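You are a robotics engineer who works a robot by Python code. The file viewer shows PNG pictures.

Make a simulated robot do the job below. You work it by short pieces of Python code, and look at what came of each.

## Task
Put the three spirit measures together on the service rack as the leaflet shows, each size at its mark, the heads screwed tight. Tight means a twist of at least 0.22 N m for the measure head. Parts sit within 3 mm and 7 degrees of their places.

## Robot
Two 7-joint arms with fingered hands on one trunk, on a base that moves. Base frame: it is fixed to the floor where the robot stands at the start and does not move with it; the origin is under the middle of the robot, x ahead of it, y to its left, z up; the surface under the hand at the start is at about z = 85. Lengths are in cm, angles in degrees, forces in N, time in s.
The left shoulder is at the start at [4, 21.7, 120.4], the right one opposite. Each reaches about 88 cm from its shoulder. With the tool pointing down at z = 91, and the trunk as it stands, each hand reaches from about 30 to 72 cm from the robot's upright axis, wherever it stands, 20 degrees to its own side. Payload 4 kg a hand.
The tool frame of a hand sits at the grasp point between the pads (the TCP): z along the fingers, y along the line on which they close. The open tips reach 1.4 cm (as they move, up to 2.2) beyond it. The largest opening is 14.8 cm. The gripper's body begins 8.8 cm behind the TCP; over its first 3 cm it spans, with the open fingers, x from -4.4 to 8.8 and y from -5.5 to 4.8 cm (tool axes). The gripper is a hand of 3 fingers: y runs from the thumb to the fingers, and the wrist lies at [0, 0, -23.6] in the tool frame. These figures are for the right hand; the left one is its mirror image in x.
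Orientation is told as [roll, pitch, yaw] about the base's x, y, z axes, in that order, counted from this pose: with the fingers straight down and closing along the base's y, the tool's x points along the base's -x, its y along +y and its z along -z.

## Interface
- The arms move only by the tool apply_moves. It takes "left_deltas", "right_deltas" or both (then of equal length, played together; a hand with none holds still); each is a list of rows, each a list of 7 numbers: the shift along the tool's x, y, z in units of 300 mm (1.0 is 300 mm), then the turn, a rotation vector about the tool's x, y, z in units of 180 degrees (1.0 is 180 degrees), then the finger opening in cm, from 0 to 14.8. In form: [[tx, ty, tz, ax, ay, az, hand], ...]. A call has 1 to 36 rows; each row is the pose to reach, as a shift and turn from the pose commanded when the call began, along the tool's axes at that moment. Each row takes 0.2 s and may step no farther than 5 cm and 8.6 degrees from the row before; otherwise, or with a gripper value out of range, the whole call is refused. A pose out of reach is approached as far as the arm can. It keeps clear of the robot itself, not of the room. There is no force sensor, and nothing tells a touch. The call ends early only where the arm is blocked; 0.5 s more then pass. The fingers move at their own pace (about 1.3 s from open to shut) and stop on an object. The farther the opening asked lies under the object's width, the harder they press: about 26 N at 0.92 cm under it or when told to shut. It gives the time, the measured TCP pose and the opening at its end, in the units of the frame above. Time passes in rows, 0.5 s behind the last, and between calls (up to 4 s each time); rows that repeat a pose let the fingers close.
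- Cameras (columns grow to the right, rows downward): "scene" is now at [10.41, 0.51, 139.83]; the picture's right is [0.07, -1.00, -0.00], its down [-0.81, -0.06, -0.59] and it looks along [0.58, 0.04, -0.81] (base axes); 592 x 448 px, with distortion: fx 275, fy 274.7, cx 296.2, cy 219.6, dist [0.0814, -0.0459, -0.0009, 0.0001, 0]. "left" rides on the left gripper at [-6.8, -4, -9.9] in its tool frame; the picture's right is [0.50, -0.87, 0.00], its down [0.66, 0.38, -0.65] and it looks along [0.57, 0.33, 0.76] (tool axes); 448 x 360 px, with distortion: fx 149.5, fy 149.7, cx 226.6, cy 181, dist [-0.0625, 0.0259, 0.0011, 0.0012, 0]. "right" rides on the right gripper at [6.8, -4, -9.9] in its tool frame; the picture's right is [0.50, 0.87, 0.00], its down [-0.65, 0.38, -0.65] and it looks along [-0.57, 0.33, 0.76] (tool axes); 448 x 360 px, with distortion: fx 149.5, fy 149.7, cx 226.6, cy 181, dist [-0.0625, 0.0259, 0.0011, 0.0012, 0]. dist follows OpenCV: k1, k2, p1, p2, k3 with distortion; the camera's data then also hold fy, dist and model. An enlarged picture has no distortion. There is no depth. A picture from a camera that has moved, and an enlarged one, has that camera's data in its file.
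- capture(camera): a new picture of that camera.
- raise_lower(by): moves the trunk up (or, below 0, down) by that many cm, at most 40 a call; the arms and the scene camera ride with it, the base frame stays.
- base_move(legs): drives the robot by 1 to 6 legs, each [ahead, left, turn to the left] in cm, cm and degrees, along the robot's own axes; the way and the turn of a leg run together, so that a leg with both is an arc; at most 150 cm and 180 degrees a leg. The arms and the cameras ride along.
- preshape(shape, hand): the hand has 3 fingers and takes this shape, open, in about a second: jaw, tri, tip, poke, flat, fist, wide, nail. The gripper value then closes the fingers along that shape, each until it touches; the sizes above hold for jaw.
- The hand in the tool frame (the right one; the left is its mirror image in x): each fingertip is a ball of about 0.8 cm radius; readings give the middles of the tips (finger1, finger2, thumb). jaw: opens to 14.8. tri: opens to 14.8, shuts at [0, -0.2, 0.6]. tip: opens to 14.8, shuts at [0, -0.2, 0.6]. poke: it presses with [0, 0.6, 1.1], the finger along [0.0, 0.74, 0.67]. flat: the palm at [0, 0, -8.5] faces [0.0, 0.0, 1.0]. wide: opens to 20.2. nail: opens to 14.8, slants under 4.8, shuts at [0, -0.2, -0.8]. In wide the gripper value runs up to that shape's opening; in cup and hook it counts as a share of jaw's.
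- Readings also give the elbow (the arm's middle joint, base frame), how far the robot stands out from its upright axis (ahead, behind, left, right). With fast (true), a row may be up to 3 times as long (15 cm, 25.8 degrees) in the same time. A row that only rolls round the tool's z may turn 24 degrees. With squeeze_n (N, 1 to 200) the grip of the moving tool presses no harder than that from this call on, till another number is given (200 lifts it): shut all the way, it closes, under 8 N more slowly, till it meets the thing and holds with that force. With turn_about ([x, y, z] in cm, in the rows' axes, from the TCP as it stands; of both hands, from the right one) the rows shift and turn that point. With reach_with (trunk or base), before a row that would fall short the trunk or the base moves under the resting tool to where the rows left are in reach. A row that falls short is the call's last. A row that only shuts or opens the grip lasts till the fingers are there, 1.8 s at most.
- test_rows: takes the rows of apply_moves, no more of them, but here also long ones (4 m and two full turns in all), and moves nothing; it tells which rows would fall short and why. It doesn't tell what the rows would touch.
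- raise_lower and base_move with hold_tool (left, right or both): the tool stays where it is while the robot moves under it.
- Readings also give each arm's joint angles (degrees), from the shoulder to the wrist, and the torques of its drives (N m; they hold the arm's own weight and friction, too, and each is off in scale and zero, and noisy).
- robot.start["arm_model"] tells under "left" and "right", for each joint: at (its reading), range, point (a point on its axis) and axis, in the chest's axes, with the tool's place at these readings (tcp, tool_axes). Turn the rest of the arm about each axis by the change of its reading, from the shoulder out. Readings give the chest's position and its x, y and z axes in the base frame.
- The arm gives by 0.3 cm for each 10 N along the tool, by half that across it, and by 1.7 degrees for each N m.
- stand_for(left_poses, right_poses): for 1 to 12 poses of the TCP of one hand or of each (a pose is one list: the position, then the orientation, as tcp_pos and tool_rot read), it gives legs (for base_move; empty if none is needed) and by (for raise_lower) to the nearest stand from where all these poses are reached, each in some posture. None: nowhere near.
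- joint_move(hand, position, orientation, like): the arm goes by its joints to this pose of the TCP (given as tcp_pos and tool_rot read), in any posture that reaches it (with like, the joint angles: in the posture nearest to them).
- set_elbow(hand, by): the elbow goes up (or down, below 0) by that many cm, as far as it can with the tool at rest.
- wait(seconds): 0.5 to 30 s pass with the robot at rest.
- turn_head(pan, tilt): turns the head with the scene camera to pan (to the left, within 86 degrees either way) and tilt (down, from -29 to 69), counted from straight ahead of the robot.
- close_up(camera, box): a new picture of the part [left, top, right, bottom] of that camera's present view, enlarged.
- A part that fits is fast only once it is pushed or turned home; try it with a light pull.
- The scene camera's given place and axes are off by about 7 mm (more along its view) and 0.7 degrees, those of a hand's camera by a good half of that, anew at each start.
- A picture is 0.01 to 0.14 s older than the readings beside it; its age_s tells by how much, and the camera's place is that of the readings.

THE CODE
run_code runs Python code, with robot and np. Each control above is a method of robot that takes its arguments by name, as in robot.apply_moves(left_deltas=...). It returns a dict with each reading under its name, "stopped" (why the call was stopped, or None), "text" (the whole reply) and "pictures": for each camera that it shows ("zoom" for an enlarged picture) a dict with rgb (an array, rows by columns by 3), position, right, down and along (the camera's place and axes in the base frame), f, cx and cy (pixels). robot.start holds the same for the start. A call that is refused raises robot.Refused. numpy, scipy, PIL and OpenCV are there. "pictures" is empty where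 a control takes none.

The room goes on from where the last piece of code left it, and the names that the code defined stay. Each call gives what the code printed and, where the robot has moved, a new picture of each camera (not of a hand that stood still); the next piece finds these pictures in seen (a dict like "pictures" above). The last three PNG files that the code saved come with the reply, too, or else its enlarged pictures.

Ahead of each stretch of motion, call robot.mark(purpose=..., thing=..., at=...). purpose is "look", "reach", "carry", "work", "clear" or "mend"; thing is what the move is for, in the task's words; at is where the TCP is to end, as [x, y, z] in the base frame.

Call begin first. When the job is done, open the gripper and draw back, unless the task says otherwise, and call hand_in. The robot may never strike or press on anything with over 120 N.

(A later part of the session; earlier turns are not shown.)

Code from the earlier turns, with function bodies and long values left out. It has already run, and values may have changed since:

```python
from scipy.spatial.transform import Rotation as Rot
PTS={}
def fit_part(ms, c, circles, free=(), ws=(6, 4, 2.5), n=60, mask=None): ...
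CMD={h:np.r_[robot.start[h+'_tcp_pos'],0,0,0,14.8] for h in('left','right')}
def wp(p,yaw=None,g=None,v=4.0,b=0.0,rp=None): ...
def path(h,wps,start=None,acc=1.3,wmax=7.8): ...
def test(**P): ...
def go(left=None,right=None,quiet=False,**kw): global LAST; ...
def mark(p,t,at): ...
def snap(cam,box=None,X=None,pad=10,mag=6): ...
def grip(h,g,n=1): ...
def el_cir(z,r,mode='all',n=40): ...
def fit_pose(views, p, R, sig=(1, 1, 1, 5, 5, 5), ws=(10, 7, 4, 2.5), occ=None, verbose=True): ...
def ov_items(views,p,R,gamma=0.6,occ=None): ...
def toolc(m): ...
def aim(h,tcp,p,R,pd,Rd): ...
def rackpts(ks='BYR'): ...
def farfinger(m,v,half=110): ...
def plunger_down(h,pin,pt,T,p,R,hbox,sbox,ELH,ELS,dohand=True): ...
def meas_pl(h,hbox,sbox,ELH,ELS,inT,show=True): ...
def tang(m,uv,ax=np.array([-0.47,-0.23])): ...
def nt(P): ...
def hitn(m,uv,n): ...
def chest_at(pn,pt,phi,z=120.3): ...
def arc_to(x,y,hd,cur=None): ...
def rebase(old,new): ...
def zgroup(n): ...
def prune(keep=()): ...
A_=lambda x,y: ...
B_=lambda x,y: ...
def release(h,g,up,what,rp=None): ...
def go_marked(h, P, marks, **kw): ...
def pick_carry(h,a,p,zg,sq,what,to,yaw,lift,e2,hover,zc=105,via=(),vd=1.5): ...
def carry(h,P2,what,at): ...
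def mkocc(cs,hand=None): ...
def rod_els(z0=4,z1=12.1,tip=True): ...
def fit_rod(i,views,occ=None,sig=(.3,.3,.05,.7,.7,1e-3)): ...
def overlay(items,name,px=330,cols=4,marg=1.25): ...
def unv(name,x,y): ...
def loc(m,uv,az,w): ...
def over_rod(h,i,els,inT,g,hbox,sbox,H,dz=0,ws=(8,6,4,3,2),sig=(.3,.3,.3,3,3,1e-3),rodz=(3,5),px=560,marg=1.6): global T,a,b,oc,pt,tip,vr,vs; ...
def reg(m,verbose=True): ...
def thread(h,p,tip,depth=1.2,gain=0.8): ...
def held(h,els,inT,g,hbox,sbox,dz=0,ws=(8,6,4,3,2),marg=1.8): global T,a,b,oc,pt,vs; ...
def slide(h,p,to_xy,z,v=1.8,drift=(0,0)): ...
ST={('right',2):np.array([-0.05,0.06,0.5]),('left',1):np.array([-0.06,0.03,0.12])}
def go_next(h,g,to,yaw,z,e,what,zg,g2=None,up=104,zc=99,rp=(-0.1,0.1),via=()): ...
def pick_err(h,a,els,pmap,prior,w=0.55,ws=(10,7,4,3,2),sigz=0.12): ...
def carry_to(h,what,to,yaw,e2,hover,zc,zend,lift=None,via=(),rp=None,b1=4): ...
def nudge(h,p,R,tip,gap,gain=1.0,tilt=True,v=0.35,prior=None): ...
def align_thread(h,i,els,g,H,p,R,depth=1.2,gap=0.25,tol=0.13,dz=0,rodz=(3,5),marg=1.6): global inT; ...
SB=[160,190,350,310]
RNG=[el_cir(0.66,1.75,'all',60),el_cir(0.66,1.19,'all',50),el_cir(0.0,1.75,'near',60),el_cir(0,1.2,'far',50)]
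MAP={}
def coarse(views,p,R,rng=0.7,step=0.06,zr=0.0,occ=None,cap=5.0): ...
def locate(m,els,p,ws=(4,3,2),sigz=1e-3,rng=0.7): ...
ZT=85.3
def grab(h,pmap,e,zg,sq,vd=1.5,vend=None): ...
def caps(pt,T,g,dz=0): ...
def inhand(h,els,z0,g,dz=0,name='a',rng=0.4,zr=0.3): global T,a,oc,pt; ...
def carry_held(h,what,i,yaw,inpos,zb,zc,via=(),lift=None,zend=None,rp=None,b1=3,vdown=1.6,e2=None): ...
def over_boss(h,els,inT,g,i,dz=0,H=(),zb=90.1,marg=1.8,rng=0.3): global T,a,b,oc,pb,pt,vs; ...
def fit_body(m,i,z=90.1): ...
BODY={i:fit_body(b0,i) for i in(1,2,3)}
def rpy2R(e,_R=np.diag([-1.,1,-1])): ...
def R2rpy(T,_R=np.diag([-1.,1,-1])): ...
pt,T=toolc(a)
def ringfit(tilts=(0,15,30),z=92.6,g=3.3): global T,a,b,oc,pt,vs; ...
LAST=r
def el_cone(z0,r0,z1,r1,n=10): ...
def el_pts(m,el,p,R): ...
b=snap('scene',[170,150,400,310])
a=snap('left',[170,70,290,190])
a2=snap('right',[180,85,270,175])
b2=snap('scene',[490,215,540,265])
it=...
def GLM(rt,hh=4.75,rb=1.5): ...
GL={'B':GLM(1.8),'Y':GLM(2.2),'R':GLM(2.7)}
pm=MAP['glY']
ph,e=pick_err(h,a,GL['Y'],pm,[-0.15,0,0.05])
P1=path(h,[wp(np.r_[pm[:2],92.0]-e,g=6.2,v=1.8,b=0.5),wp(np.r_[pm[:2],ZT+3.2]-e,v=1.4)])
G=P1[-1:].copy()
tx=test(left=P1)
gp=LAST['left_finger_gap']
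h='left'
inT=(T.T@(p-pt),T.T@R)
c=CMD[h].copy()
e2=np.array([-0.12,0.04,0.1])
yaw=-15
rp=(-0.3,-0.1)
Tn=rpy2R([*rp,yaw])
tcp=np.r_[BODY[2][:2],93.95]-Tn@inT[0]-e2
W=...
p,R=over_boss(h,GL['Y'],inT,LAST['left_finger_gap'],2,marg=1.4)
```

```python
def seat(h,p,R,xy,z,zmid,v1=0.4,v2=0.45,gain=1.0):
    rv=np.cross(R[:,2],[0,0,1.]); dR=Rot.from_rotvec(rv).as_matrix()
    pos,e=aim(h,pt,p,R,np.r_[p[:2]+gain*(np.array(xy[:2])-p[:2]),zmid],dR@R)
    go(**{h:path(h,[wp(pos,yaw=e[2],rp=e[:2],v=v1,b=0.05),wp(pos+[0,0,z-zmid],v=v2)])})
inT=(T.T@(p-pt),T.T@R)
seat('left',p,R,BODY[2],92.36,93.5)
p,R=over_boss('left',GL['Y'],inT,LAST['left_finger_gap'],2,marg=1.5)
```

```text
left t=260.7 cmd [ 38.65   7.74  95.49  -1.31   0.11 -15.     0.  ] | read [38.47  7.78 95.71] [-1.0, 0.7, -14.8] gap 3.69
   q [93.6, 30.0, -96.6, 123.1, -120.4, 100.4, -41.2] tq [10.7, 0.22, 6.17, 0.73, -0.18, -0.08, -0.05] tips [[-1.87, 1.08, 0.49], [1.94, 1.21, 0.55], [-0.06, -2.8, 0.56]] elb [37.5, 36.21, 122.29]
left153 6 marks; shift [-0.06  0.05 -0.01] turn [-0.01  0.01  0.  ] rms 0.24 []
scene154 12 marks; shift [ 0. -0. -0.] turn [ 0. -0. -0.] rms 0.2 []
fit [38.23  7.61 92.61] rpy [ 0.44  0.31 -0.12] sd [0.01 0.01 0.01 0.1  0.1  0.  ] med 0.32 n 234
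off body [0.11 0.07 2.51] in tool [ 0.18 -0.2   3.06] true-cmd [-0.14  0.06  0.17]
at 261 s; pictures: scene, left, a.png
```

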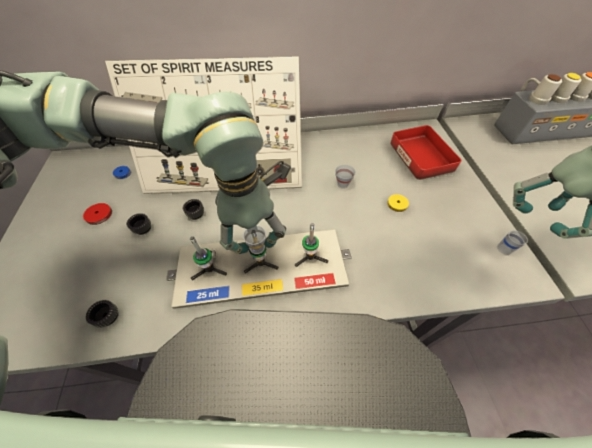

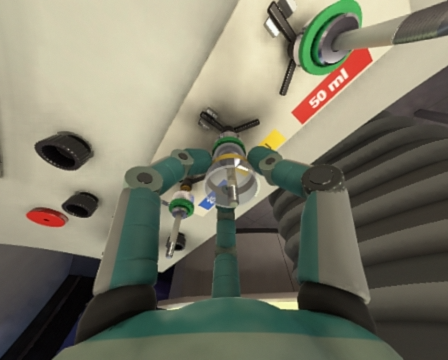

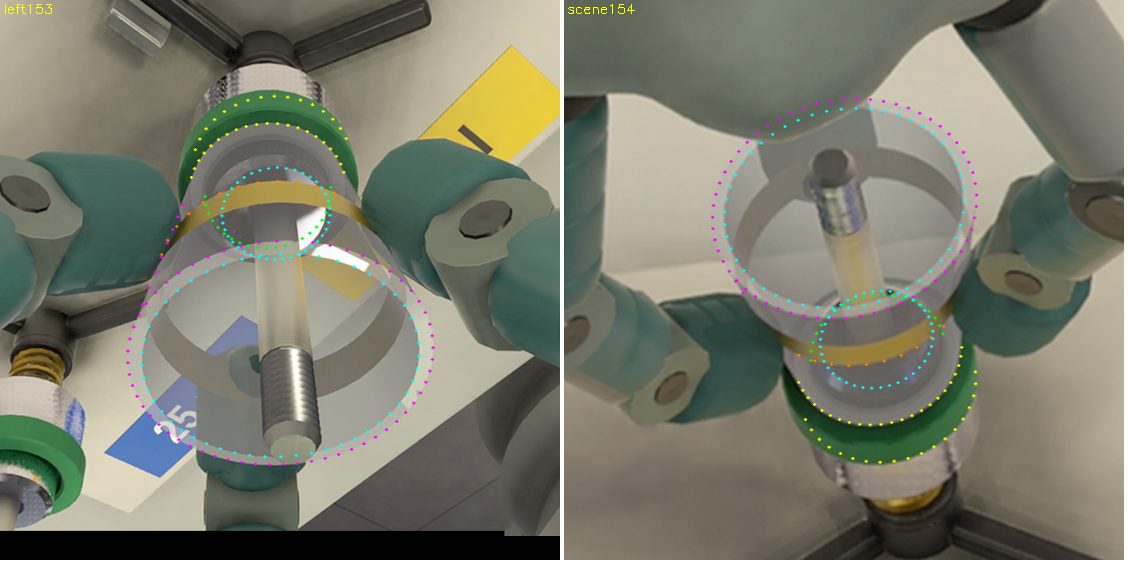

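```python
h='left'; c=CMD[h].copy()
P0=path(h,[wp(c[:3]+[-0.05,-0.03,-0.3],v=0.3)]); go(left=P0,quiet=True)
mark('clear','35 ml glass chamber',[52.3,48.9,94])
G=grip(h,6.2); c=CMD[h].copy()
P=np.vstack([G,path(h,[wp([c[0],c[1],103.2],v=2.5,b=2.0),wp([46,32,103],b=8),wp([52.4,48.9,94],yaw=19,g=8,rp=(-0.3,-0.25))],start=G[-1])])
tx=test(left=P); print(tx,len(P)); assert 'every row' in tx
go(left=P)
b=snap('scene',SB); reg(b)
pg,Rg=fit_pose([(b,GL['Y'])],np.r_[BODY[2][:2],92.33],np.eye(3),sig=(.2,.2,.2,2,2,1e-3),ws=(6,4,3,2))
it=ov_items([(b,GL['Y'])],pg,Rg,0.9)
for i in (1,3):
    pr_,Rr_=fit_pose([(b,RNG[:3])],np.r_[BODY[i][:2],91.66],np.eye(3),sig=(.2,.2,.05,2,2,1e-3),ws=(6,4,3,2)); it+=ov_items([(b,RNG[:3])],pr_,Rr_,0.9)
    BODY[i]=fit_pose([(b,[el_cir(3.15,1.0),el_cir(0.03,1.6,'near'),el_cir(3.15,0.455)])],BODY[i],np.eye(3),sig=(.3,.3,0.02,.2,.2,1e-3),ws=(4,3,2))[0]
overlay(it,'a',px=450,cols=3,marg=1.9)
```

```text
every row is in reach
left fingertips at the last pose, as now bent (base frame): [[53.7, 50.6, 93.7], [50.0, 49.4, 93.7], [53.2, 46.3, 93.6]] 19
left t=267.2 cmd [52.4  48.9  94.   -0.3  -0.25 19.    8.  ] | read [52.26 49.   94.28] [-0.1, -0.2, 18.9] gap 7.89
   q [96.5, 63.1, -105.3, 74.5, -114.3, 97.7, -88.4] tq [10.25, -1.11, 6.31, 0.44, -0.02, 0.16, 0.05] tips [[-4.12, 2.39, 0.65], [4.1, 2.38, 0.57], [-0.01, -4.73, 0.64]] elb [24.04, 52.13, 121.84]
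scene155 12 marks; shift [ 0. -0. -0.] turn [-0.   -0.01 -0.  ] rms 0.17 []
fit [38.18  7.61 92.41] rpy [-0.09  0.22 -0.  ] sd [0.05 0.02 0.08 0.22 0.22 0.  ] med 0.11 n 156
fit [36.62 18.45 91.65] rpy [-0.11  0.3  -0.  ] sd [0.03 0.02 0.05 0.83 0.79 0.  ] med 0.25 n 101
fit [36.63 18.47 90.1 ] rpy [ 0.02 -0.02 -0.  ] sd [0.02 0.02 0.02 0.19 0.19 0.  ] med 0.33 n 66
fit [39.69 -3.17 91.65] rpy [0.02 0.43 0.  ] sd [0.03 0.01 0.05 1.02 0.73 0.  ] med 0.21 n 97
fit [39.62 -3.23 90.1 ] rpy [-0.01 -0.04  0.  ] sd [0.02 0.02 0.02 0.19 0.19 0.  ] med 0.32 n 60
at 267 s; pictures: scene, left, a.png
```

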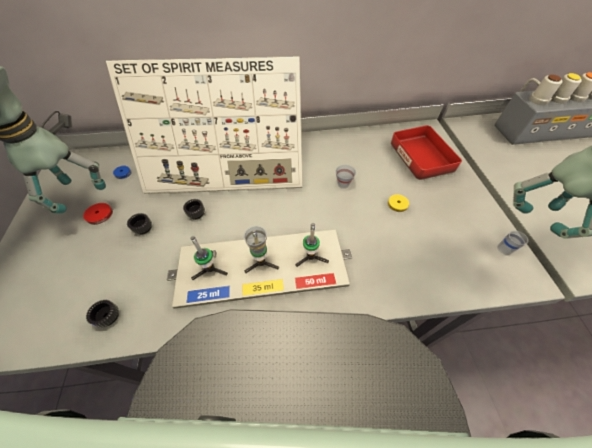

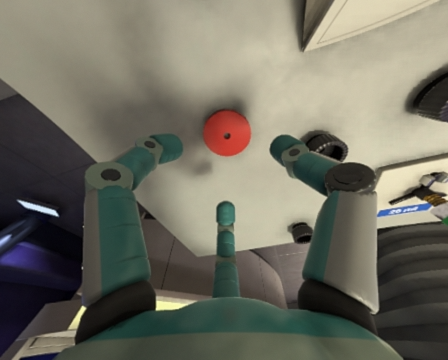

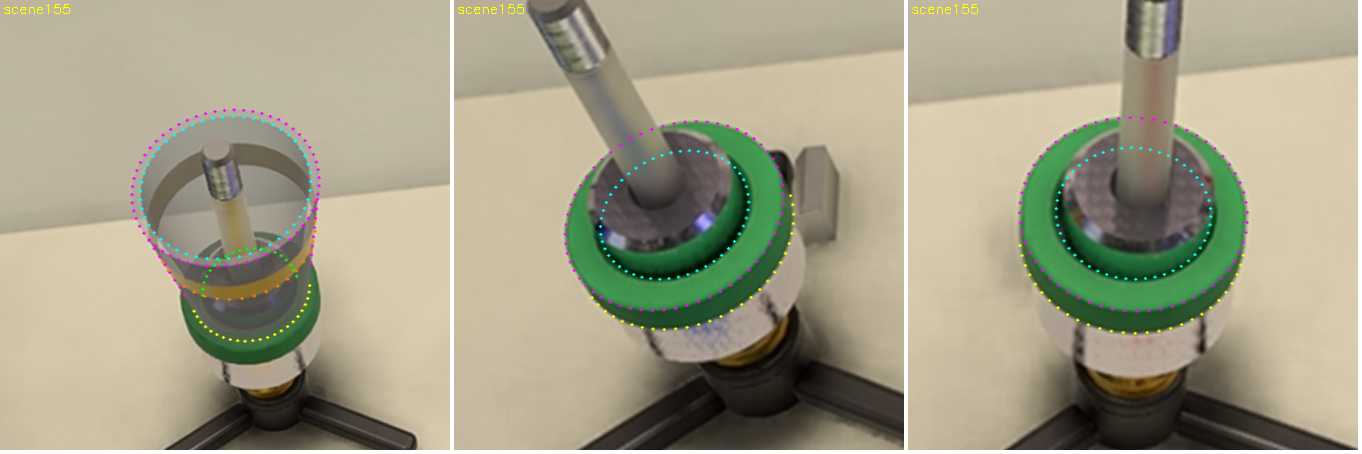

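```python
h='right'; pm=MAP['glB']; mark('reach','25 ml glass chamber (blue band)',[pm[0],pm[1],ZT+3.2])
r=robot.preshape(shape='jaw',hand='right'); LAST=r; CMD['right'][6]=14.8
a=snap('right',[180,85,270,175]); ph,e=pick_err(h,a,GL['B'],pm,[-0.2,0.15,0.05])
P1=path(h,[wp(np.r_[pm[:2],92.0]-e,g=5.4,v=1.8,b=0.5),wp(np.r_[pm[:2],ZT+3.2]-e,v=1.4)]); G=P1[-1:].copy(); G[0,6]=0
tx=test(right=P1); assert 'every row' in tx,tx
go(right=np.vstack([P1,G]),squeeze_n=8); gp=LAST['right_finger_gap']
p,R=inhand('right',GL['B'],3.2,gp)
```

```text
fit [ 42.33 -46.77  85.26] rpy [0. 0. 0.] sd [0.01 0.01 0.03 0.   0.   0.  ] med 0.12 n 144
apparent-map [ 0.11 -0.13 -0.04] measured err [-0.33  0.27  0.16] used [-0.27  0.22  0.11]
right t=271.7 cmd [ 42.49 -46.86  88.39  -0.1    0.1   36.     0.  ] | read [ 42.38 -46.7   88.5 ] [0.1, -0.2, 35.9] gap 3.06
   q [81.2, 70.8, -93.4, 97.6, -122.7, 93.9, 51.4] tq [12.23, 0.98, 7.89, 0.19, -0.15, 0.29, -0.02] tips [[1.98, 1.05, 0.64], [-1.64, 0.97, 0.52], [-0.02, -2.4, 0.58]] elb [16.23, -55.83, 117.93]
fit [ 42.67 -46.76  85.4 ] rpy [ 0.8  -0.88 -0.01] sd [0.01 0.01 0.01 0.11 0.13 0.  ] med 0.13 n 130
in tool [ 0.03 -0.14  3.24]
at 272 s; pictures: scene, right, a.png
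```

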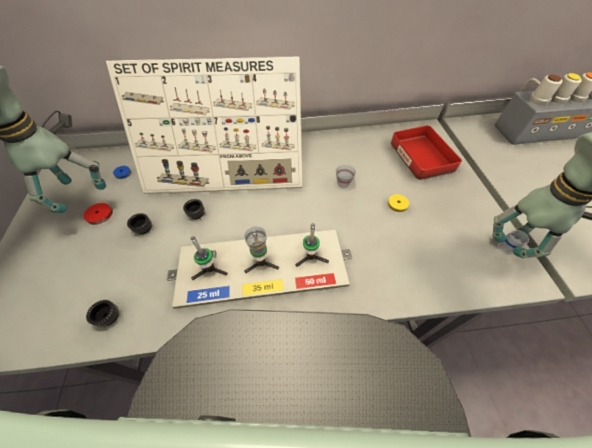

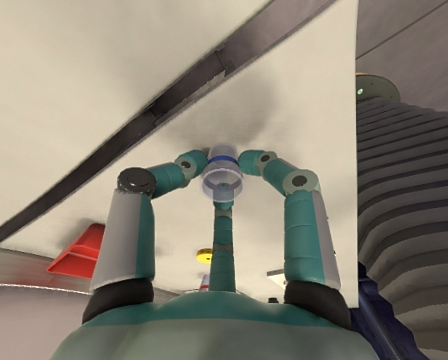

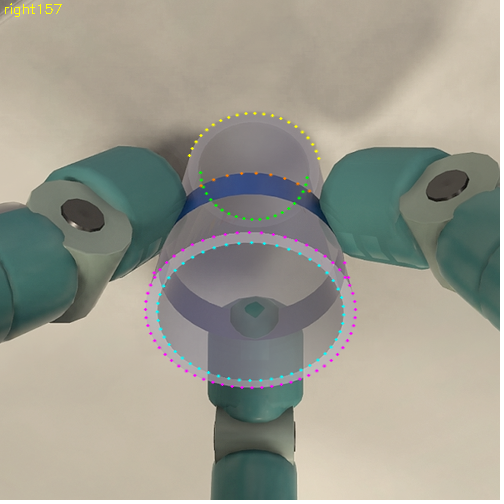

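```python
print(ST)
h='right'; inT=(T.T@(p-pt),T.T@R); c=CMD[h].copy(); e2=np.array(ST.get(('right',1),[-0.05,0.1,0.45])); e2=0.5*e2+0.5*np.array([-0.05,0.12,0.42]); yaw=120; rp=(-0.1,0.1)
Tn=rpy2R([*rp,yaw]); tcp=np.r_[BODY[1][:2],93.95]-Tn@inT[0]-e2
W=[wp(c[:3]+[0,0,1.5],v=1.2),wp([c[0],c[1]+4,104.2],v=3,b=8),wp([43,-5,104.2],yaw=90,b=10),wp([tcp[0],tcp[1],103.9],yaw=yaw,rp=rp,b=1.2),wp(tcp,v=1.5)]
P=path(h,W); print(len(P))
carry(h,P,'25 ml glass chamber onto its valve body',[tcp[0],tcp[1],95.5])
p,R=over_boss(h,GL['B'],inT,LAST['right_finger_gap'],1,marg=1.5)
```

```text
{('right', 2): array([-0.05,  0.06,  0.5 ]), ('left', 1): array([-0.06,  0.03,  0.12]), ('right', 3): array([-0.05,  0.05,  0.36])}
29
right t=278.9 cmd [ 36.54  18.32  96.76  -0.1    0.1  120.     0.  ] | read [36.42 18.43 97.3 ] [-0.3, -0.1, 120.0] gap 3.03
   q [94.2, -16.1, -93.3, 85.1, -118.4, 103.3, 36.9] tq [16.07, 0.02, 7.9, -0.48, -0.26, 0.25, 0.02] tips [[1.86, 1.07, 0.43], [-1.82, 0.99, 0.62], [-0.03, -2.32, 0.59]] elb [37.16, -9.71, 122.86]
right158 4 marks; shift [0.11 0.05 0.08] turn [-0.05 -0.03 -0.03] rms 0.39 []
scene159 11 marks; shift [ 0. -0.  0.] turn [-0.   -0.01 -0.  ] rms 0.18 []
fit [36.69 18.54 94.07] rpy [-0.02 -0.54 83.9 ] sd [0.01 0.01 0.01 0.12 0.11 0.  ] med 0.34 n 230
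off body [0.05 0.07 3.97] in tool [ 0.03 -0.17  3.25] true-cmd [-0.02  0.15  0.56]
at 279 s; pictures: scene, right, a.png
```

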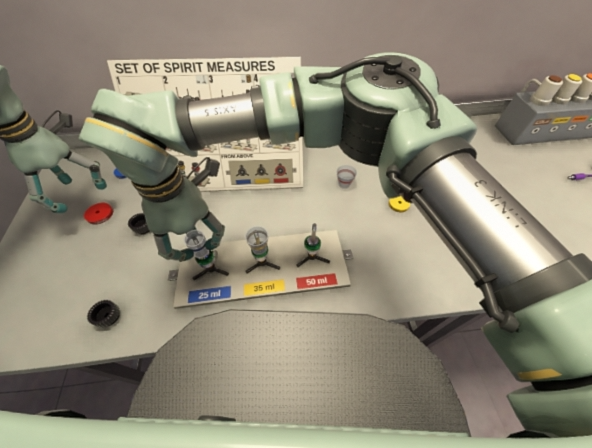

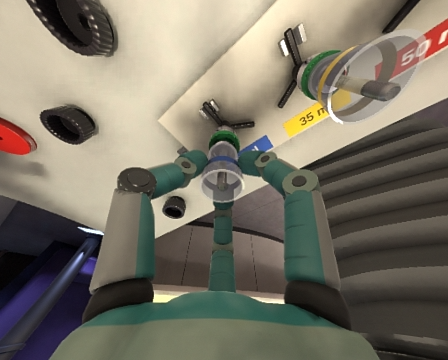

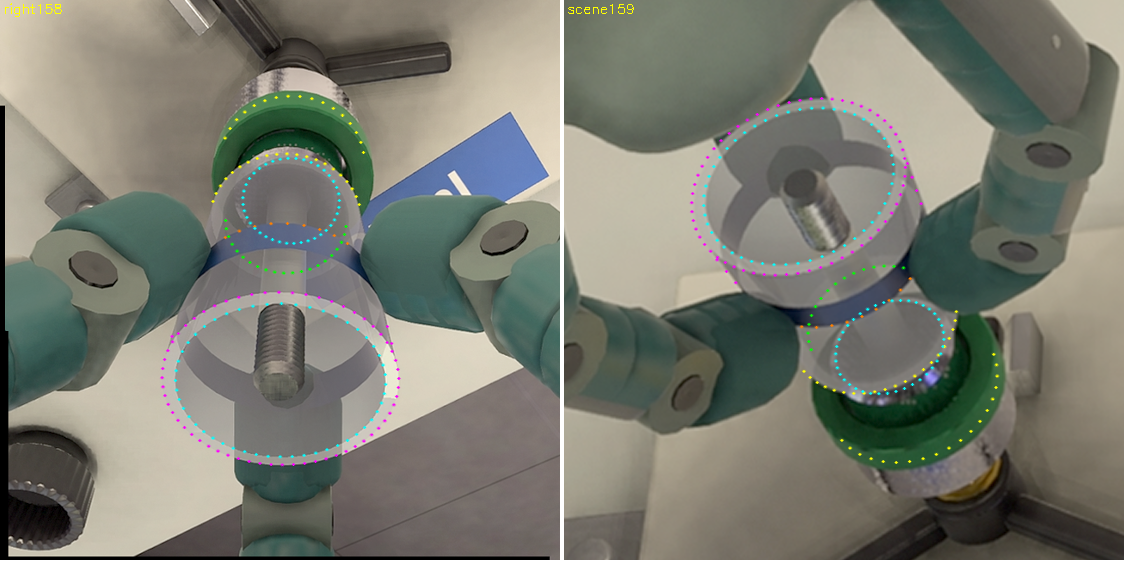

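```python
inT=(T.T@(p-pt),T.T@R)
seat('right',p,R,BODY[1],92.33,93.6,gain=0.8)
p,R=over_boss('right',GL['B'],inT,LAST['right_finger_gap'],1,marg=1.5)
```

```text
right t=280.3 cmd [ 36.5   18.29  95.01   0.24   0.52 120.     0.  ] | read [36.5  18.3  95.63] [0.1, 0.4, 119.9] gap 3.06
   q [92.1, -16.5, -94.7, 84.5, -119.9, 102.7, 37.0] tq [14.68, -1.42, 6.31, -0.71, -0.25, 0.15, -0.02] tips [[1.86, 1.07, 0.43], [-1.82, 0.99, 0.62], [0.07, -2.3, 0.47]] elb [37.15, -9.73, 121.62]
right160 4 marks; shift [ 0.02  0.01 -0.12] turn [-0.01 -0.02 -0.02] rms 0.27 []
scene161 11 marks; shift [0. 0. 0.] turn [ 0.   -0.01 -0.  ] rms 0.21 []
fit [36.69 18.39 92.46] rpy [-0.28  0.22 83.87] sd [0.01 0.01 0.01 0.11 0.1  0.  ] med 0.2 n 245
off body [ 0.05 -0.09  2.36] in tool [ 0.05 -0.17  3.18] true-cmd [0.01 0.07 0.63]
at 280 s; pictures: scene, right, a.png
```

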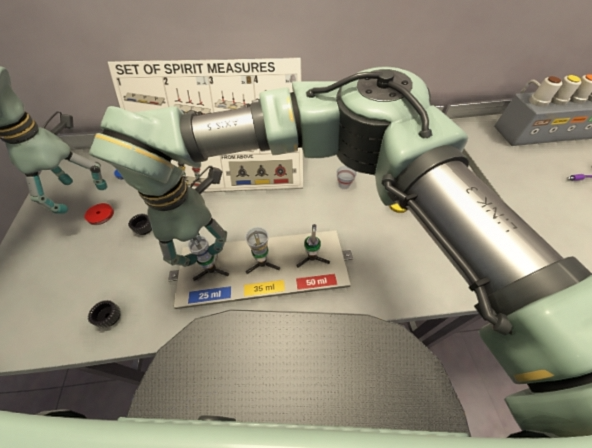

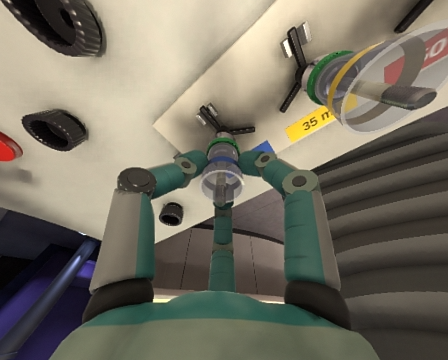

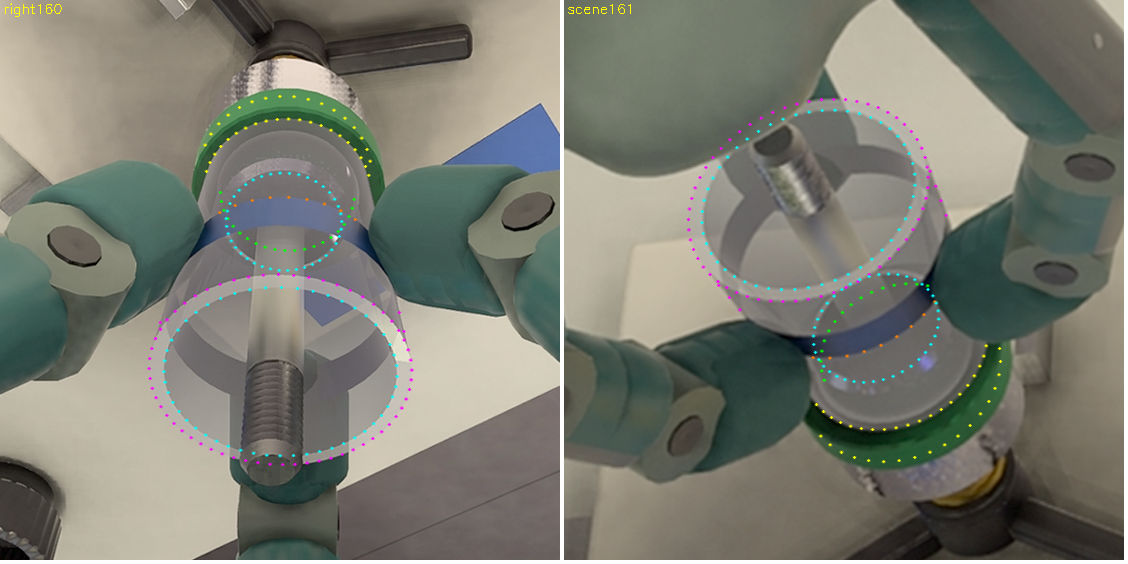

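```python
h='right'; pm=MAP['glR']; e=np.array([-0.1,0.1,0.35]); c=CMD[h].copy()
G=grip(h,5.4)
P=np.vstack([G,path(h,[wp([c[0],c[1],102.8],v=2.5,b=2.0),wp([52,-6,102.5],yaw=90,b=8),wp(np.r_[pm[:2],97.5]-e,yaw=76,g=7.2,rp=(-0.1,0.1),b=3),wp(np.r_[pm[:2],93.0]-e,v=2)],start=G[-1])])
tx=test(right=P); print(tx,len(P)); assert 'every row' in tx
mark('reach','50 ml glass chamber (red band)',[pm[0],pm[1],ZT+3.2]); go(right=P)
b=snap('scene',SB); reg(b)
pg,Rg=fit_pose([(b,GL['B'])],np.r_[BODY[1][:2],92.35],np.eye(3),sig=(.2,.2,.2,2,2,1e-3),ws=(6,4,3,2))
a=snap('right',[170,95,280,215]); ph,e=pick_err(h,a,GL['R'],pm,e)
overlay(ov_items([(b,GL['B'])],pg,Rg,0.9)+ov_items([(a,GL['R'])],ph,np.eye(3),0.9),'a',px=500,cols=2,marg=1.7)
```

```text
every row is in reach
right fingertips at the last pose, as now bent (base frame): [[61.0, -14.5, 92.5], [62.0, -10.9, 92.4], [64.8, -13.5, 92.5]] 19
right t=286.1 cmd [ 62.56 -12.94  92.65  -0.1    0.1   76.     7.2 ] | read [ 62.56 -12.98  92.65] [0.0, -0.2, 76.3] gap 7.2
   q [89.3, 13.3, -97.7, 55.0, -116.6, 99.4, 22.8] tq [21.79, -0.81, 6.65, -0.41, -0.23, 0.23, 0.01] tips [[3.85, 2.13, 0.5], [-3.71, 2.24, 0.58], [0.05, -4.41, 0.7]] elb [39.14, -28.45, 119.71]
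scene162 12 marks; shift [ 0.  0. -0.] turn [ 0. -0. -0.] rms 0.16 []
fit [36.73 18.41 92.37] rpy [-0.01  0.08 -0.  ] sd [0.05 0.04 0.09 0.22 0.24 0.  ] med 0.13 n 158
fit [ 62.49 -12.75  85.26] rpy [-0.  0. -0.] sd [0.   0.01 0.02 0.   0.   0.  ] med 0.14 n 144
apparent-map [ 0.03  0.09 -0.04] measured err [-0.1   0.07  0.11] used [-0.1   0.08  0.22]
at 286 s; pictures: scene, right, a.png
```

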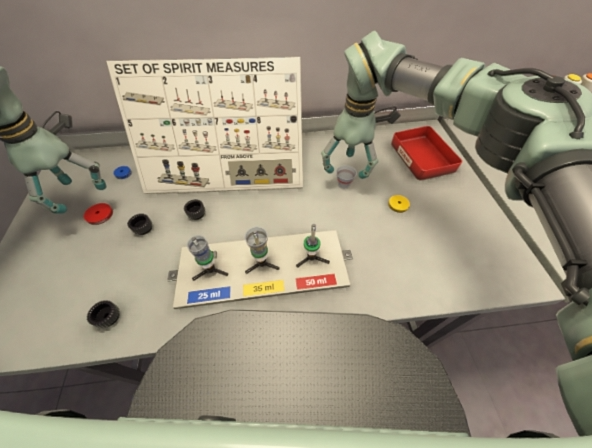

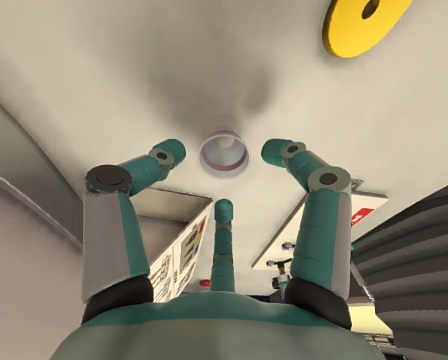

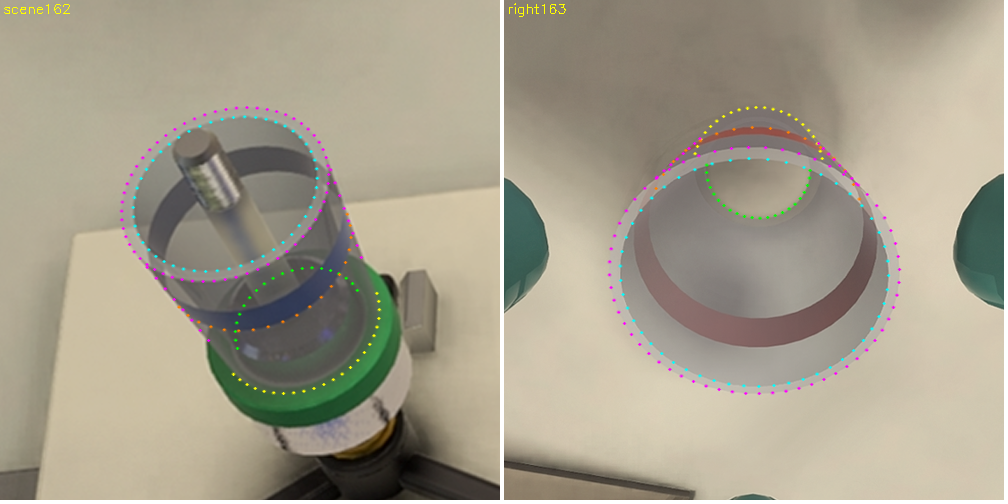

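```python
e=np.array([-0.08,0.05,0.15]); gp=grab('right',pm,e,ZT+3.6,7,vd=1.4)
p,R=inhand('right',GL['R'],3.6,gp)
```

```text
right t=289.4 cmd [ 62.54 -12.89  88.75  -0.1    0.1   76.     0.  ] | read [ 62.62 -12.87  88.8 ] [0.0, -0.2, 76.3] gap 4.39
   q [84.5, 12.3, -95.3, 52.3, -119.9, 97.3, 22.6] tq [22.15, -1.39, 6.4, -0.16, -0.17, 0.28, -0.01] tips [[2.71, 1.44, 0.56], [-2.41, 1.37, 0.57], [0.03, -2.92, 0.6]] elb [38.74, -27.87, 116.92]
fit [ 62.59 -12.91  85.35] rpy [0.16 0.25 0.  ] sd [0.01 0.01 0.01 0.09 0.11 0.  ] med 0.18 n 146
in tool [0.12 0.08 3.55]
at 289 s; pictures: scene, right, a.png
```

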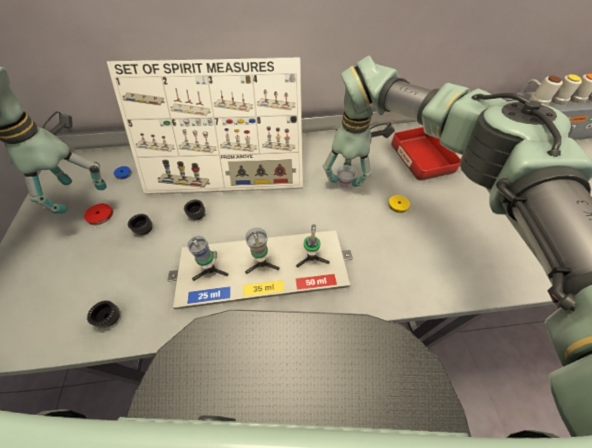

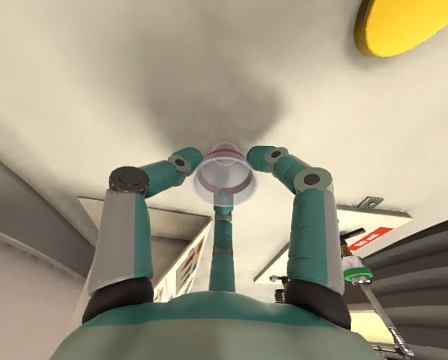

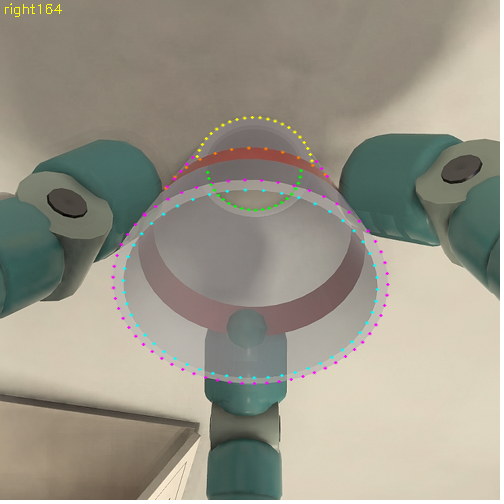

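```python
h='right'; inT=(T.T@(p-pt),T.T@R); c=CMD[h].copy(); e2=np.array([-0.05,0.12,0.42]); yaw=82; rp=(-0.2,0.0)
Tn=rpy2R([*rp,yaw]); tcp=np.r_[BODY[3][:2],93.95]-Tn@inT[0]-e2
W=[wp(c[:3]+[0,0,1.5],v=1.2),wp([c[0]-6,c[1]+1,104.3],v=3,b=7),wp([tcp[0],tcp[1],104.2],yaw=yaw,rp=rp,b=1.2),wp(tcp,v=1.5)]
P=path(h,W); print(len(P))
carry(h,P,'50 ml glass chamber onto its valve body',[tcp[0],tcp[1],95.9])
p,R=over_boss(h,GL['R'],inT,LAST['right_finger_gap'],3,marg=1.3)
```

```text
19
right t=294.4 cmd [39.76 -3.25 97.09 -0.2   0.   82.    0.  ] | read [39.72 -3.25 97.41] [0.2, -0.4, 82.0] gap 4.39
   q [91.5, 18.2, -90.5, 113.9, -123.5, 107.9, 67.3] tq [17.72, -1.38, 7.58, -0.54, -0.06, 0.22, -0.07] tips [[2.71, 1.44, 0.56], [-2.42, 1.34, 0.55], [0.04, -2.81, 0.52]] elb [37.77, -31.66, 121.64]
right165 3 marks; shift [-0.03 -0.05 -0.02] turn [-0.01  0.01  0.02] rms 0.09 []
scene166 12 marks; shift [0. 0. 0.] turn [ 0. -0. -0.] rms 0.18 []
fit [39.56 -3.24 94.04] rpy [0.66 0.29 5.76] sd [0.01 0.01 0.01 0.09 0.1  0.  ] med 0.2 n 248
off body [-0.06 -0.01  3.95] in tool [0.11 0.11 3.52] true-cmd [-0.08  0.07  0.48]
at 294 s; pictures: scene, right, a.png
```

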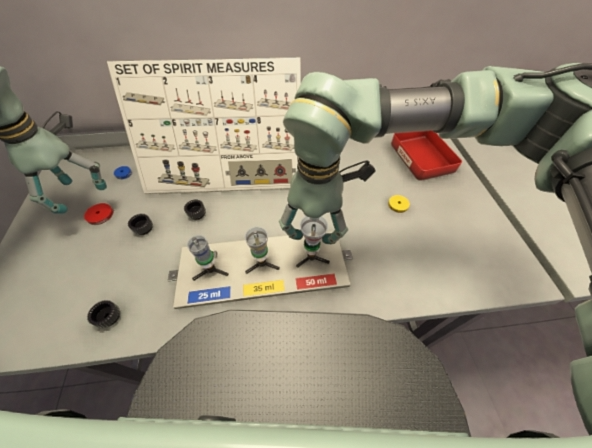

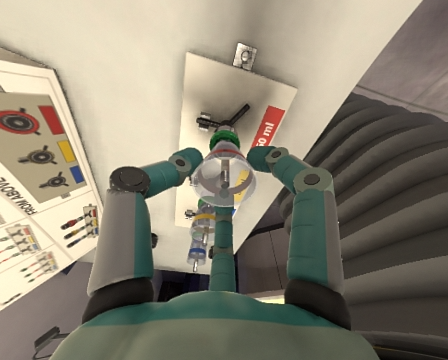

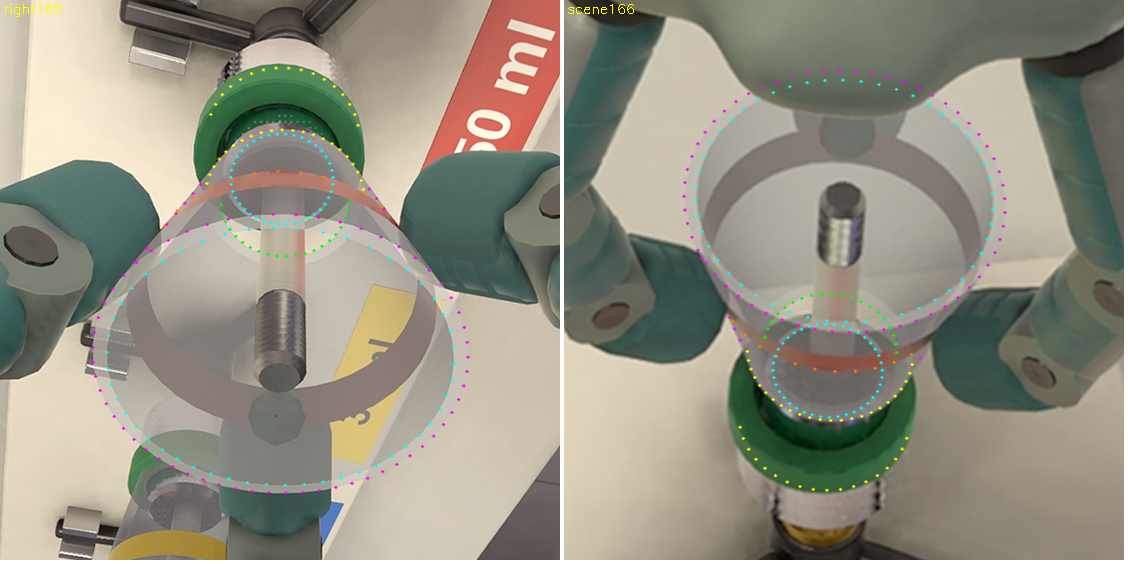

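```python
inT=(T.T@(p-pt),T.T@R)
seat('right',p,R,BODY[3],92.33,93.6,gain=0.8)
p,R=over_boss('right',GL['R'],inT,LAST['right_finger_gap'],3,marg=1.3)
```

```text
right t=295.6 cmd [39.79 -3.2  95.37 -0.63  0.57 82.    0.  ] | read [39.76 -3.13 95.89] [-0.5, 0.1, 82.1] gap 4.39
   q [89.7, 17.8, -91.1, 113.9, -126.1, 108.2, 67.7] tq [15.93, -1.26, 6.61, -0.31, -0.27, 0.15, 0.01] tips [[2.71, 1.44, 0.56], [-2.42, 1.34, 0.55], [0.04, -2.81, 0.52]] elb [38.2, -31.15, 120.34]
right167 3 marks; shift [-0.04 -0.05 -0.02] turn [-0.02  0.01 -0.01] rms 0.1 []
scene168 12 marks; shift [ 0.  0. -0.] turn [ 0. -0. -0.] rms 0.19 []
fit [39.59 -3.23 92.46] rpy [-0.06  0.09  5.77] sd [0.01 0.01 0.01 0.08 0.1  0.  ] med 0.24 n 242
off body [-0.03 -0.    2.37] in tool [0.14 0.11 3.47] true-cmd [-0.09  0.09  0.56]
at 296 s; pictures: scene, right, a.png
```

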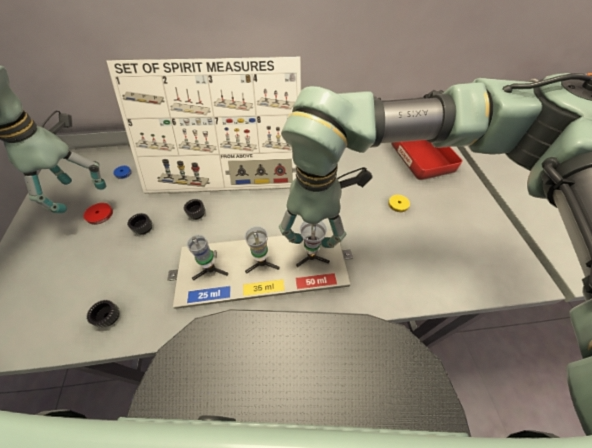

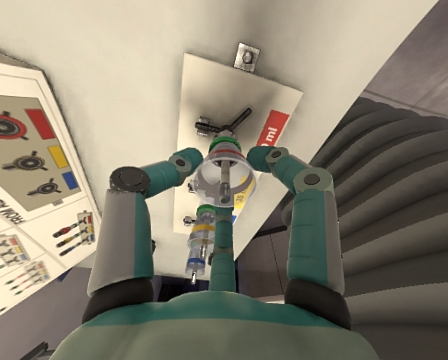

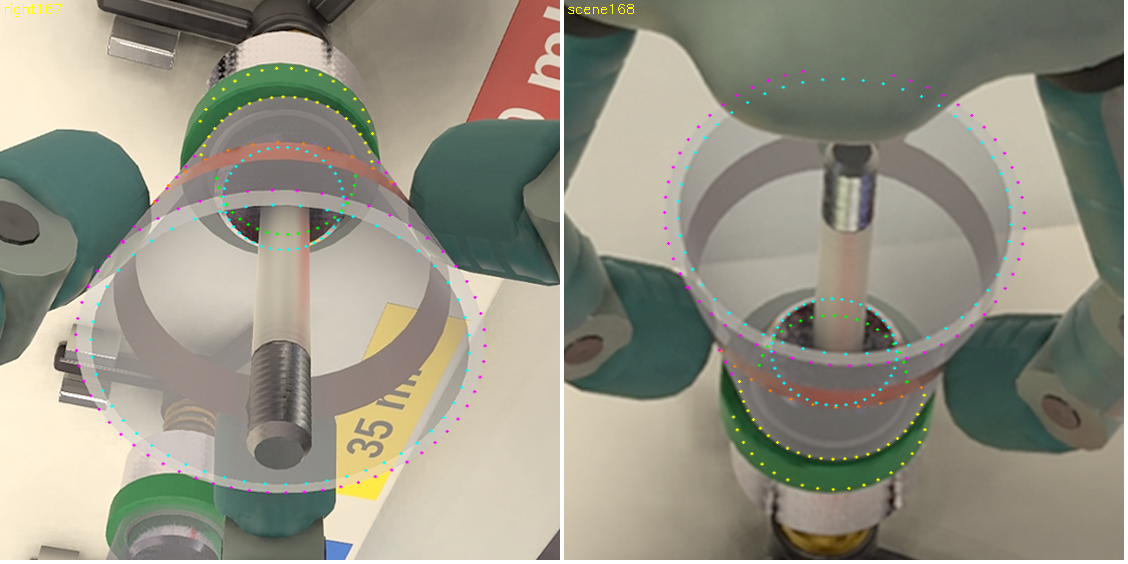

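```python
h='right'; pm=np.r_[PTS['diY'][:2],ZT]; e=np.array([-0.08,0.06,0.2]); c=CMD[h].copy()
G=grip(h,7.0)
P=np.vstack([G,path(h,[wp([c[0],c[1],102.6],v=2.5,b=2.0),wp([49,-17,102],yaw=68,b=7),wp(np.r_[pm[:2],95]-e,yaw=60,g=6.4,rp=(-0.1,0.2),b=3),wp(np.r_[pm[:2],90.0]-e,v=2)],start=G[-1])])
tx=test(right=P); print(tx,len(P)); assert 'every row' in tx
mark('reach','yellow 35 ml disc',[pm[0],pm[1],ZT+1.35]); go(right=P)
b=snap('scene',SB); reg(b)
pg,Rg=fit_pose([(b,GL['R'])],np.r_[BODY[3][:2],92.35],np.eye(3),sig=(.2,.2,.2,2,2,1e-3),ws=(6,4,3,2))
a=snap('right',[170,95,280,205]); a2=snap('left',[190,95,265,170]); b2=snap('scene',[75,155,140,230]); b3=snap('scene',[378,182,420,222])
it=ov_items([(b,GL['R'])],pg,Rg,0.9)
for m,k,rr in((a,'Y',2.5),(b3,'Y',2.5),(a2,'R',3.0),(b2,'R',3.0),(b2,'B',2.1)):
    els=[el_cir(1.05,rr),el_cir(1.05,0.45),el_cir(0.02,rr,'near')]
    pp=locate(m,els,np.r_[PTS['di'+k][:2],ZT],rng=0.5)
    cc,cs2,q=fit_part([m],pp,[[rr,ZT+1.05,'all'],[0.45,ZT+1.05,'all'],[rr,ZT+0.02,'near']],free=[(0,0),(1,0),(2,1)],ws=(5,3,2)); print(k,m['cam'],cc,[(round(float(u[0]),2),round(float(u[1]-ZT),2)) for u in cs2],q)
    it+=ov_items([(m,[el_cir(u[1]-ZT,u[0],u[2]) for u in cs2])],np.r_[cc,ZT],np.eye(3),0.9)
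overlay(it,'a',px=450,cols=3,marg=1.35)
```

```text
every row is in reach
right fingertips at the last pose, as now bent (base frame): [[52.7, -27.6, 89.6], [55.4, -23.3, 89.6], [57.8, -27.4, 89.5]] 16
right t=300.2 cmd [ 55.37 -26.08  89.8   -0.1    0.2   60.     6.4 ] | read [ 55.5  -26.13  90.07] [-0.1, -0.1, 60.0] gap 6.38
   q [85.7, 37.7, -95.0, 82.3, -122.5, 98.2, 43.1] tq [18.97, -0.43, 7.97, 0.15, -0.24, 0.2, 0.01] tips [[3.46, 1.98, 0.59], [-3.47, 2.01, 0.57], [0.01, -3.99, 0.58]] elb [32.63, -42.72, 118.1]
scene169 12 marks; shift [0. 0. 0.] turn [ 0.   -0.01 -0.  ] rms 0.18 []
fit [39.59 -3.24 92.4 ] rpy [-0.03  0.33 -0.  ] sd [0.06 0.02 0.09 0.23 0.21 0.  ] med 0.15 n 129
fit [ 55.54 -26.02  85.3 ] rpy [-0.  0. -0.] sd [0.01 0.01 0.   0.   0.   0.  ] med 0.34 n 56
Y right [ 55.54 -26.02] [(2.53, 1.05), (0.46, 1.05), (2.5, -0.13)] (0.26, 110)
fit [ 55.3 -26.   85.3] rpy [ 0.  0. -0.] sd [0.02 0.01 0.   0.   0.   0.  ] med 0.35 n 81
Y scene [ 55.33 -26.02] [(2.51, 1.05), (0.44, 1.05), (2.5, -0.04)] (0.28, 139)
fit [52.12 48.97 85.3 ] rpy [ 0. -0.  0.] sd [0.01 0.01 0.   0.   0.   0.  ] med 0.33 n 70
R left [52.11 48.97] [(2.99, 1.05), (0.46, 1.05), (3.0, 0.0)] (0.24, 109)
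fit [52.22 48.91 85.3 ] rpy [ 0. -0. -0.] sd [0.01 0.01 0.   0.   0.   0.  ] med 0.43 n 88
R scene [52.24 48.94] [(3.0, 1.05), (0.45, 1.05), (3.0, -0.03)] (0.32, 133)
fit [66.64 48.42 85.3 ] rpy [ 0. -0. -0.] sd [0.02 0.02 0.   0.   0.   0.  ] med 0.27 n 81
B scene [66.67 48.44] [(2.11, 1.05), (0.45, 1.05), (2.1, -0.03)] (0.33, 138)
at 300 s; pictures: scene, right, a.png
```

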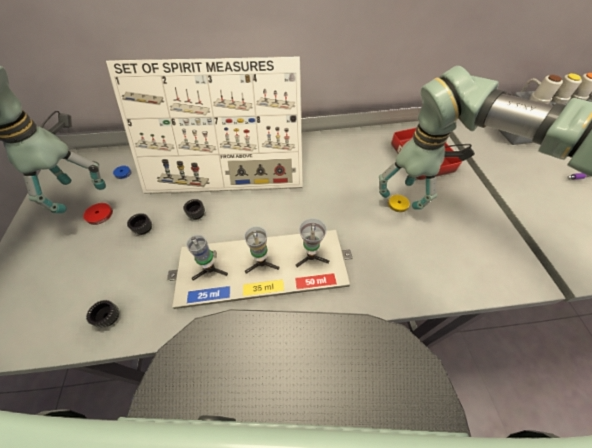

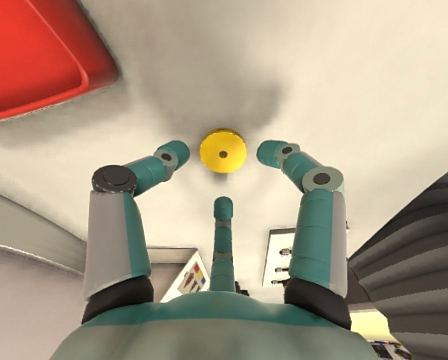

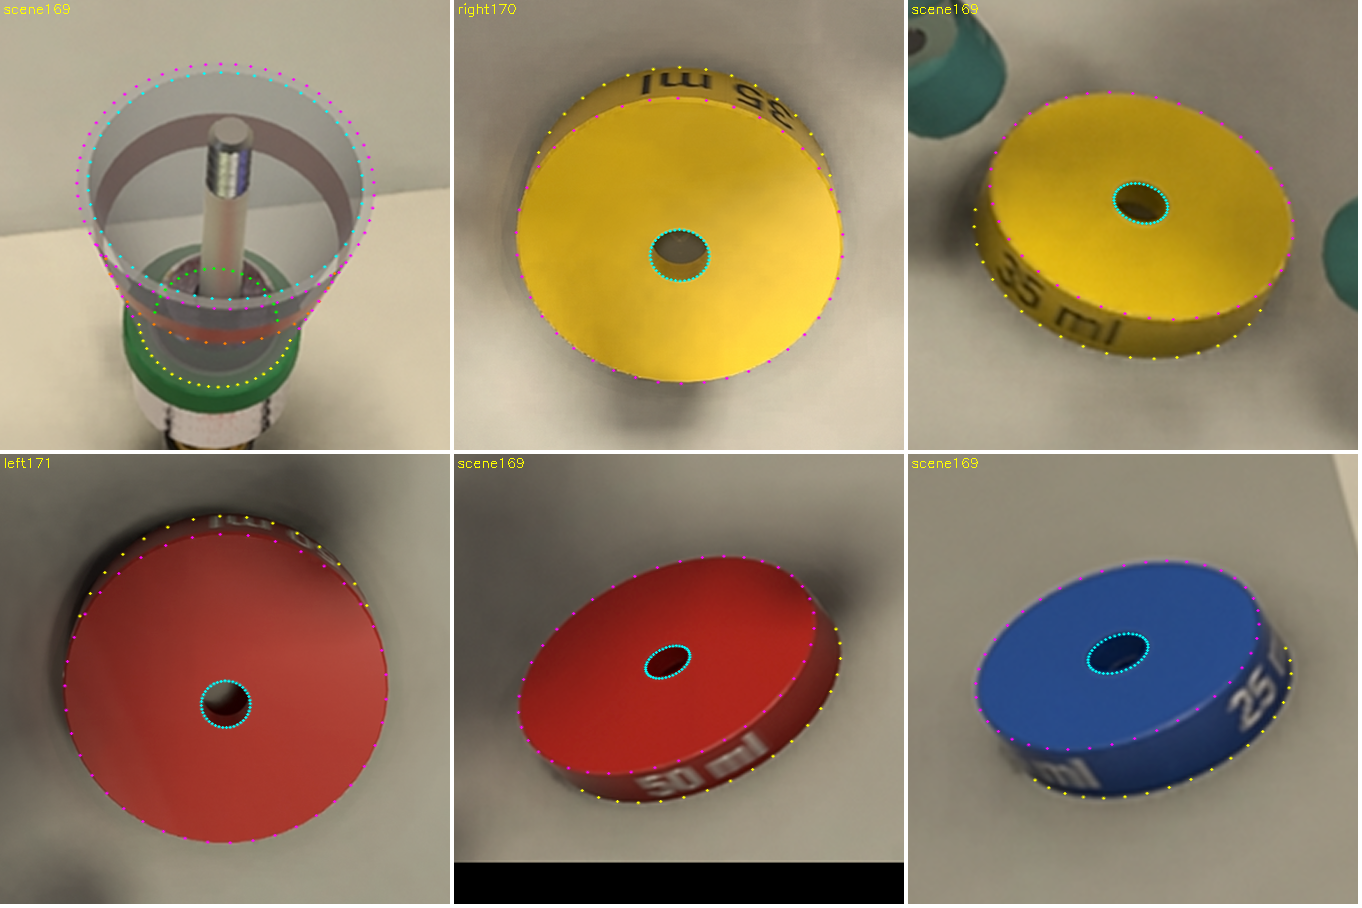

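```python
def DSC(rr): return [el_cir(1.08,rr,'all',70),el_cir(1.08,0.45,'all',30),el_cir(0.0,rr,'near',70)]
DI={'B':DSC(2.1),'Y':DSC(2.5),'R':DSC(3.0)}
cc,cs2,q=fit_part([a],[55.54,-26.02],[[2.52,ZT+1.05,'all'],[0.45,ZT+1.05,'all'],[0.45,ZT+0.5,'far']],free=[(2,1)],ws=(6,4,2)); print(cs2[2][1]-ZT,q)
MAP['diY']=locate(b3,DI['Y'],np.r_[55.3,-26.0,ZT]); MAP['diR']=locate(b2,DI['R'],np.r_[52.23,48.93,ZT]); MAP['diB']=locate(b2,DI['B'],np.r_[66.67,48.44,ZT])
pm=MAP['diY']; ph,e=pick_err('right',a,DI['Y'],pm,[0.0,0.0,0.27])
gp=grab('right',pm,e,ZT+1.33,10,vd=1.3,vend=0.5)
p,R=inhand('right',DI['Y'],1.33,gp)
```

```text
0.5907000556084654 (0.37, 131)
fit [ 55.28 -25.99  85.3 ] rpy [ 0.  0. -0.] sd [0.01 0.01 0.   0.   0.   0.  ] med 0.52 n 114
fit [52.21 48.89 85.3 ] rpy [-0.  0.  0.] sd [0.01 0.01 0.   0.   0.   0.  ] med 0.46 n 116
fit [66.63 48.4  85.3 ] rpy [-0.  0. -0.] sd [0.02 0.01 0.   0.   0.   0.  ] med 0.41 n 112
fit [ 55.53 -26.09  85.35] rpy [0. 0. 0.] sd [0.   0.01 0.02 0.   0.   0.  ] med 0.37 n 110
apparent-map [ 0.25 -0.1   0.05] measured err [-0.18  0.06  0.3 ] used [-0.1   0.04  0.29]
right t=302.9 cmd [ 55.38 -26.03  86.34  -0.1    0.2   60.     0.  ] | read [ 55.38 -25.97  86.48] [-0.1, -0.1, 60.0] gap 4.43
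   q [81.9, 36.8, -94.9, 80.6, -123.6, 94.6, 44.3] tq [19.22, 0.22, 7.73, 0.35, -0.17, 0.29, 0.0] tips [[2.65, 1.45, 0.56], [-2.6, 1.47, 0.56], [0.04, -2.86, 0.6]] elb [32.76, -42.64, 115.81]
fit [ 55.27 -25.78  85.39] rpy [ 0.43 -1.39 -0.01] sd [0.01 0.02 0.03 0.45 0.65 0.  ] med 0.29 n 60
in tool [-0.07  0.07  1.2 ]
at 303 s; pictures: scene, right, a.png
```

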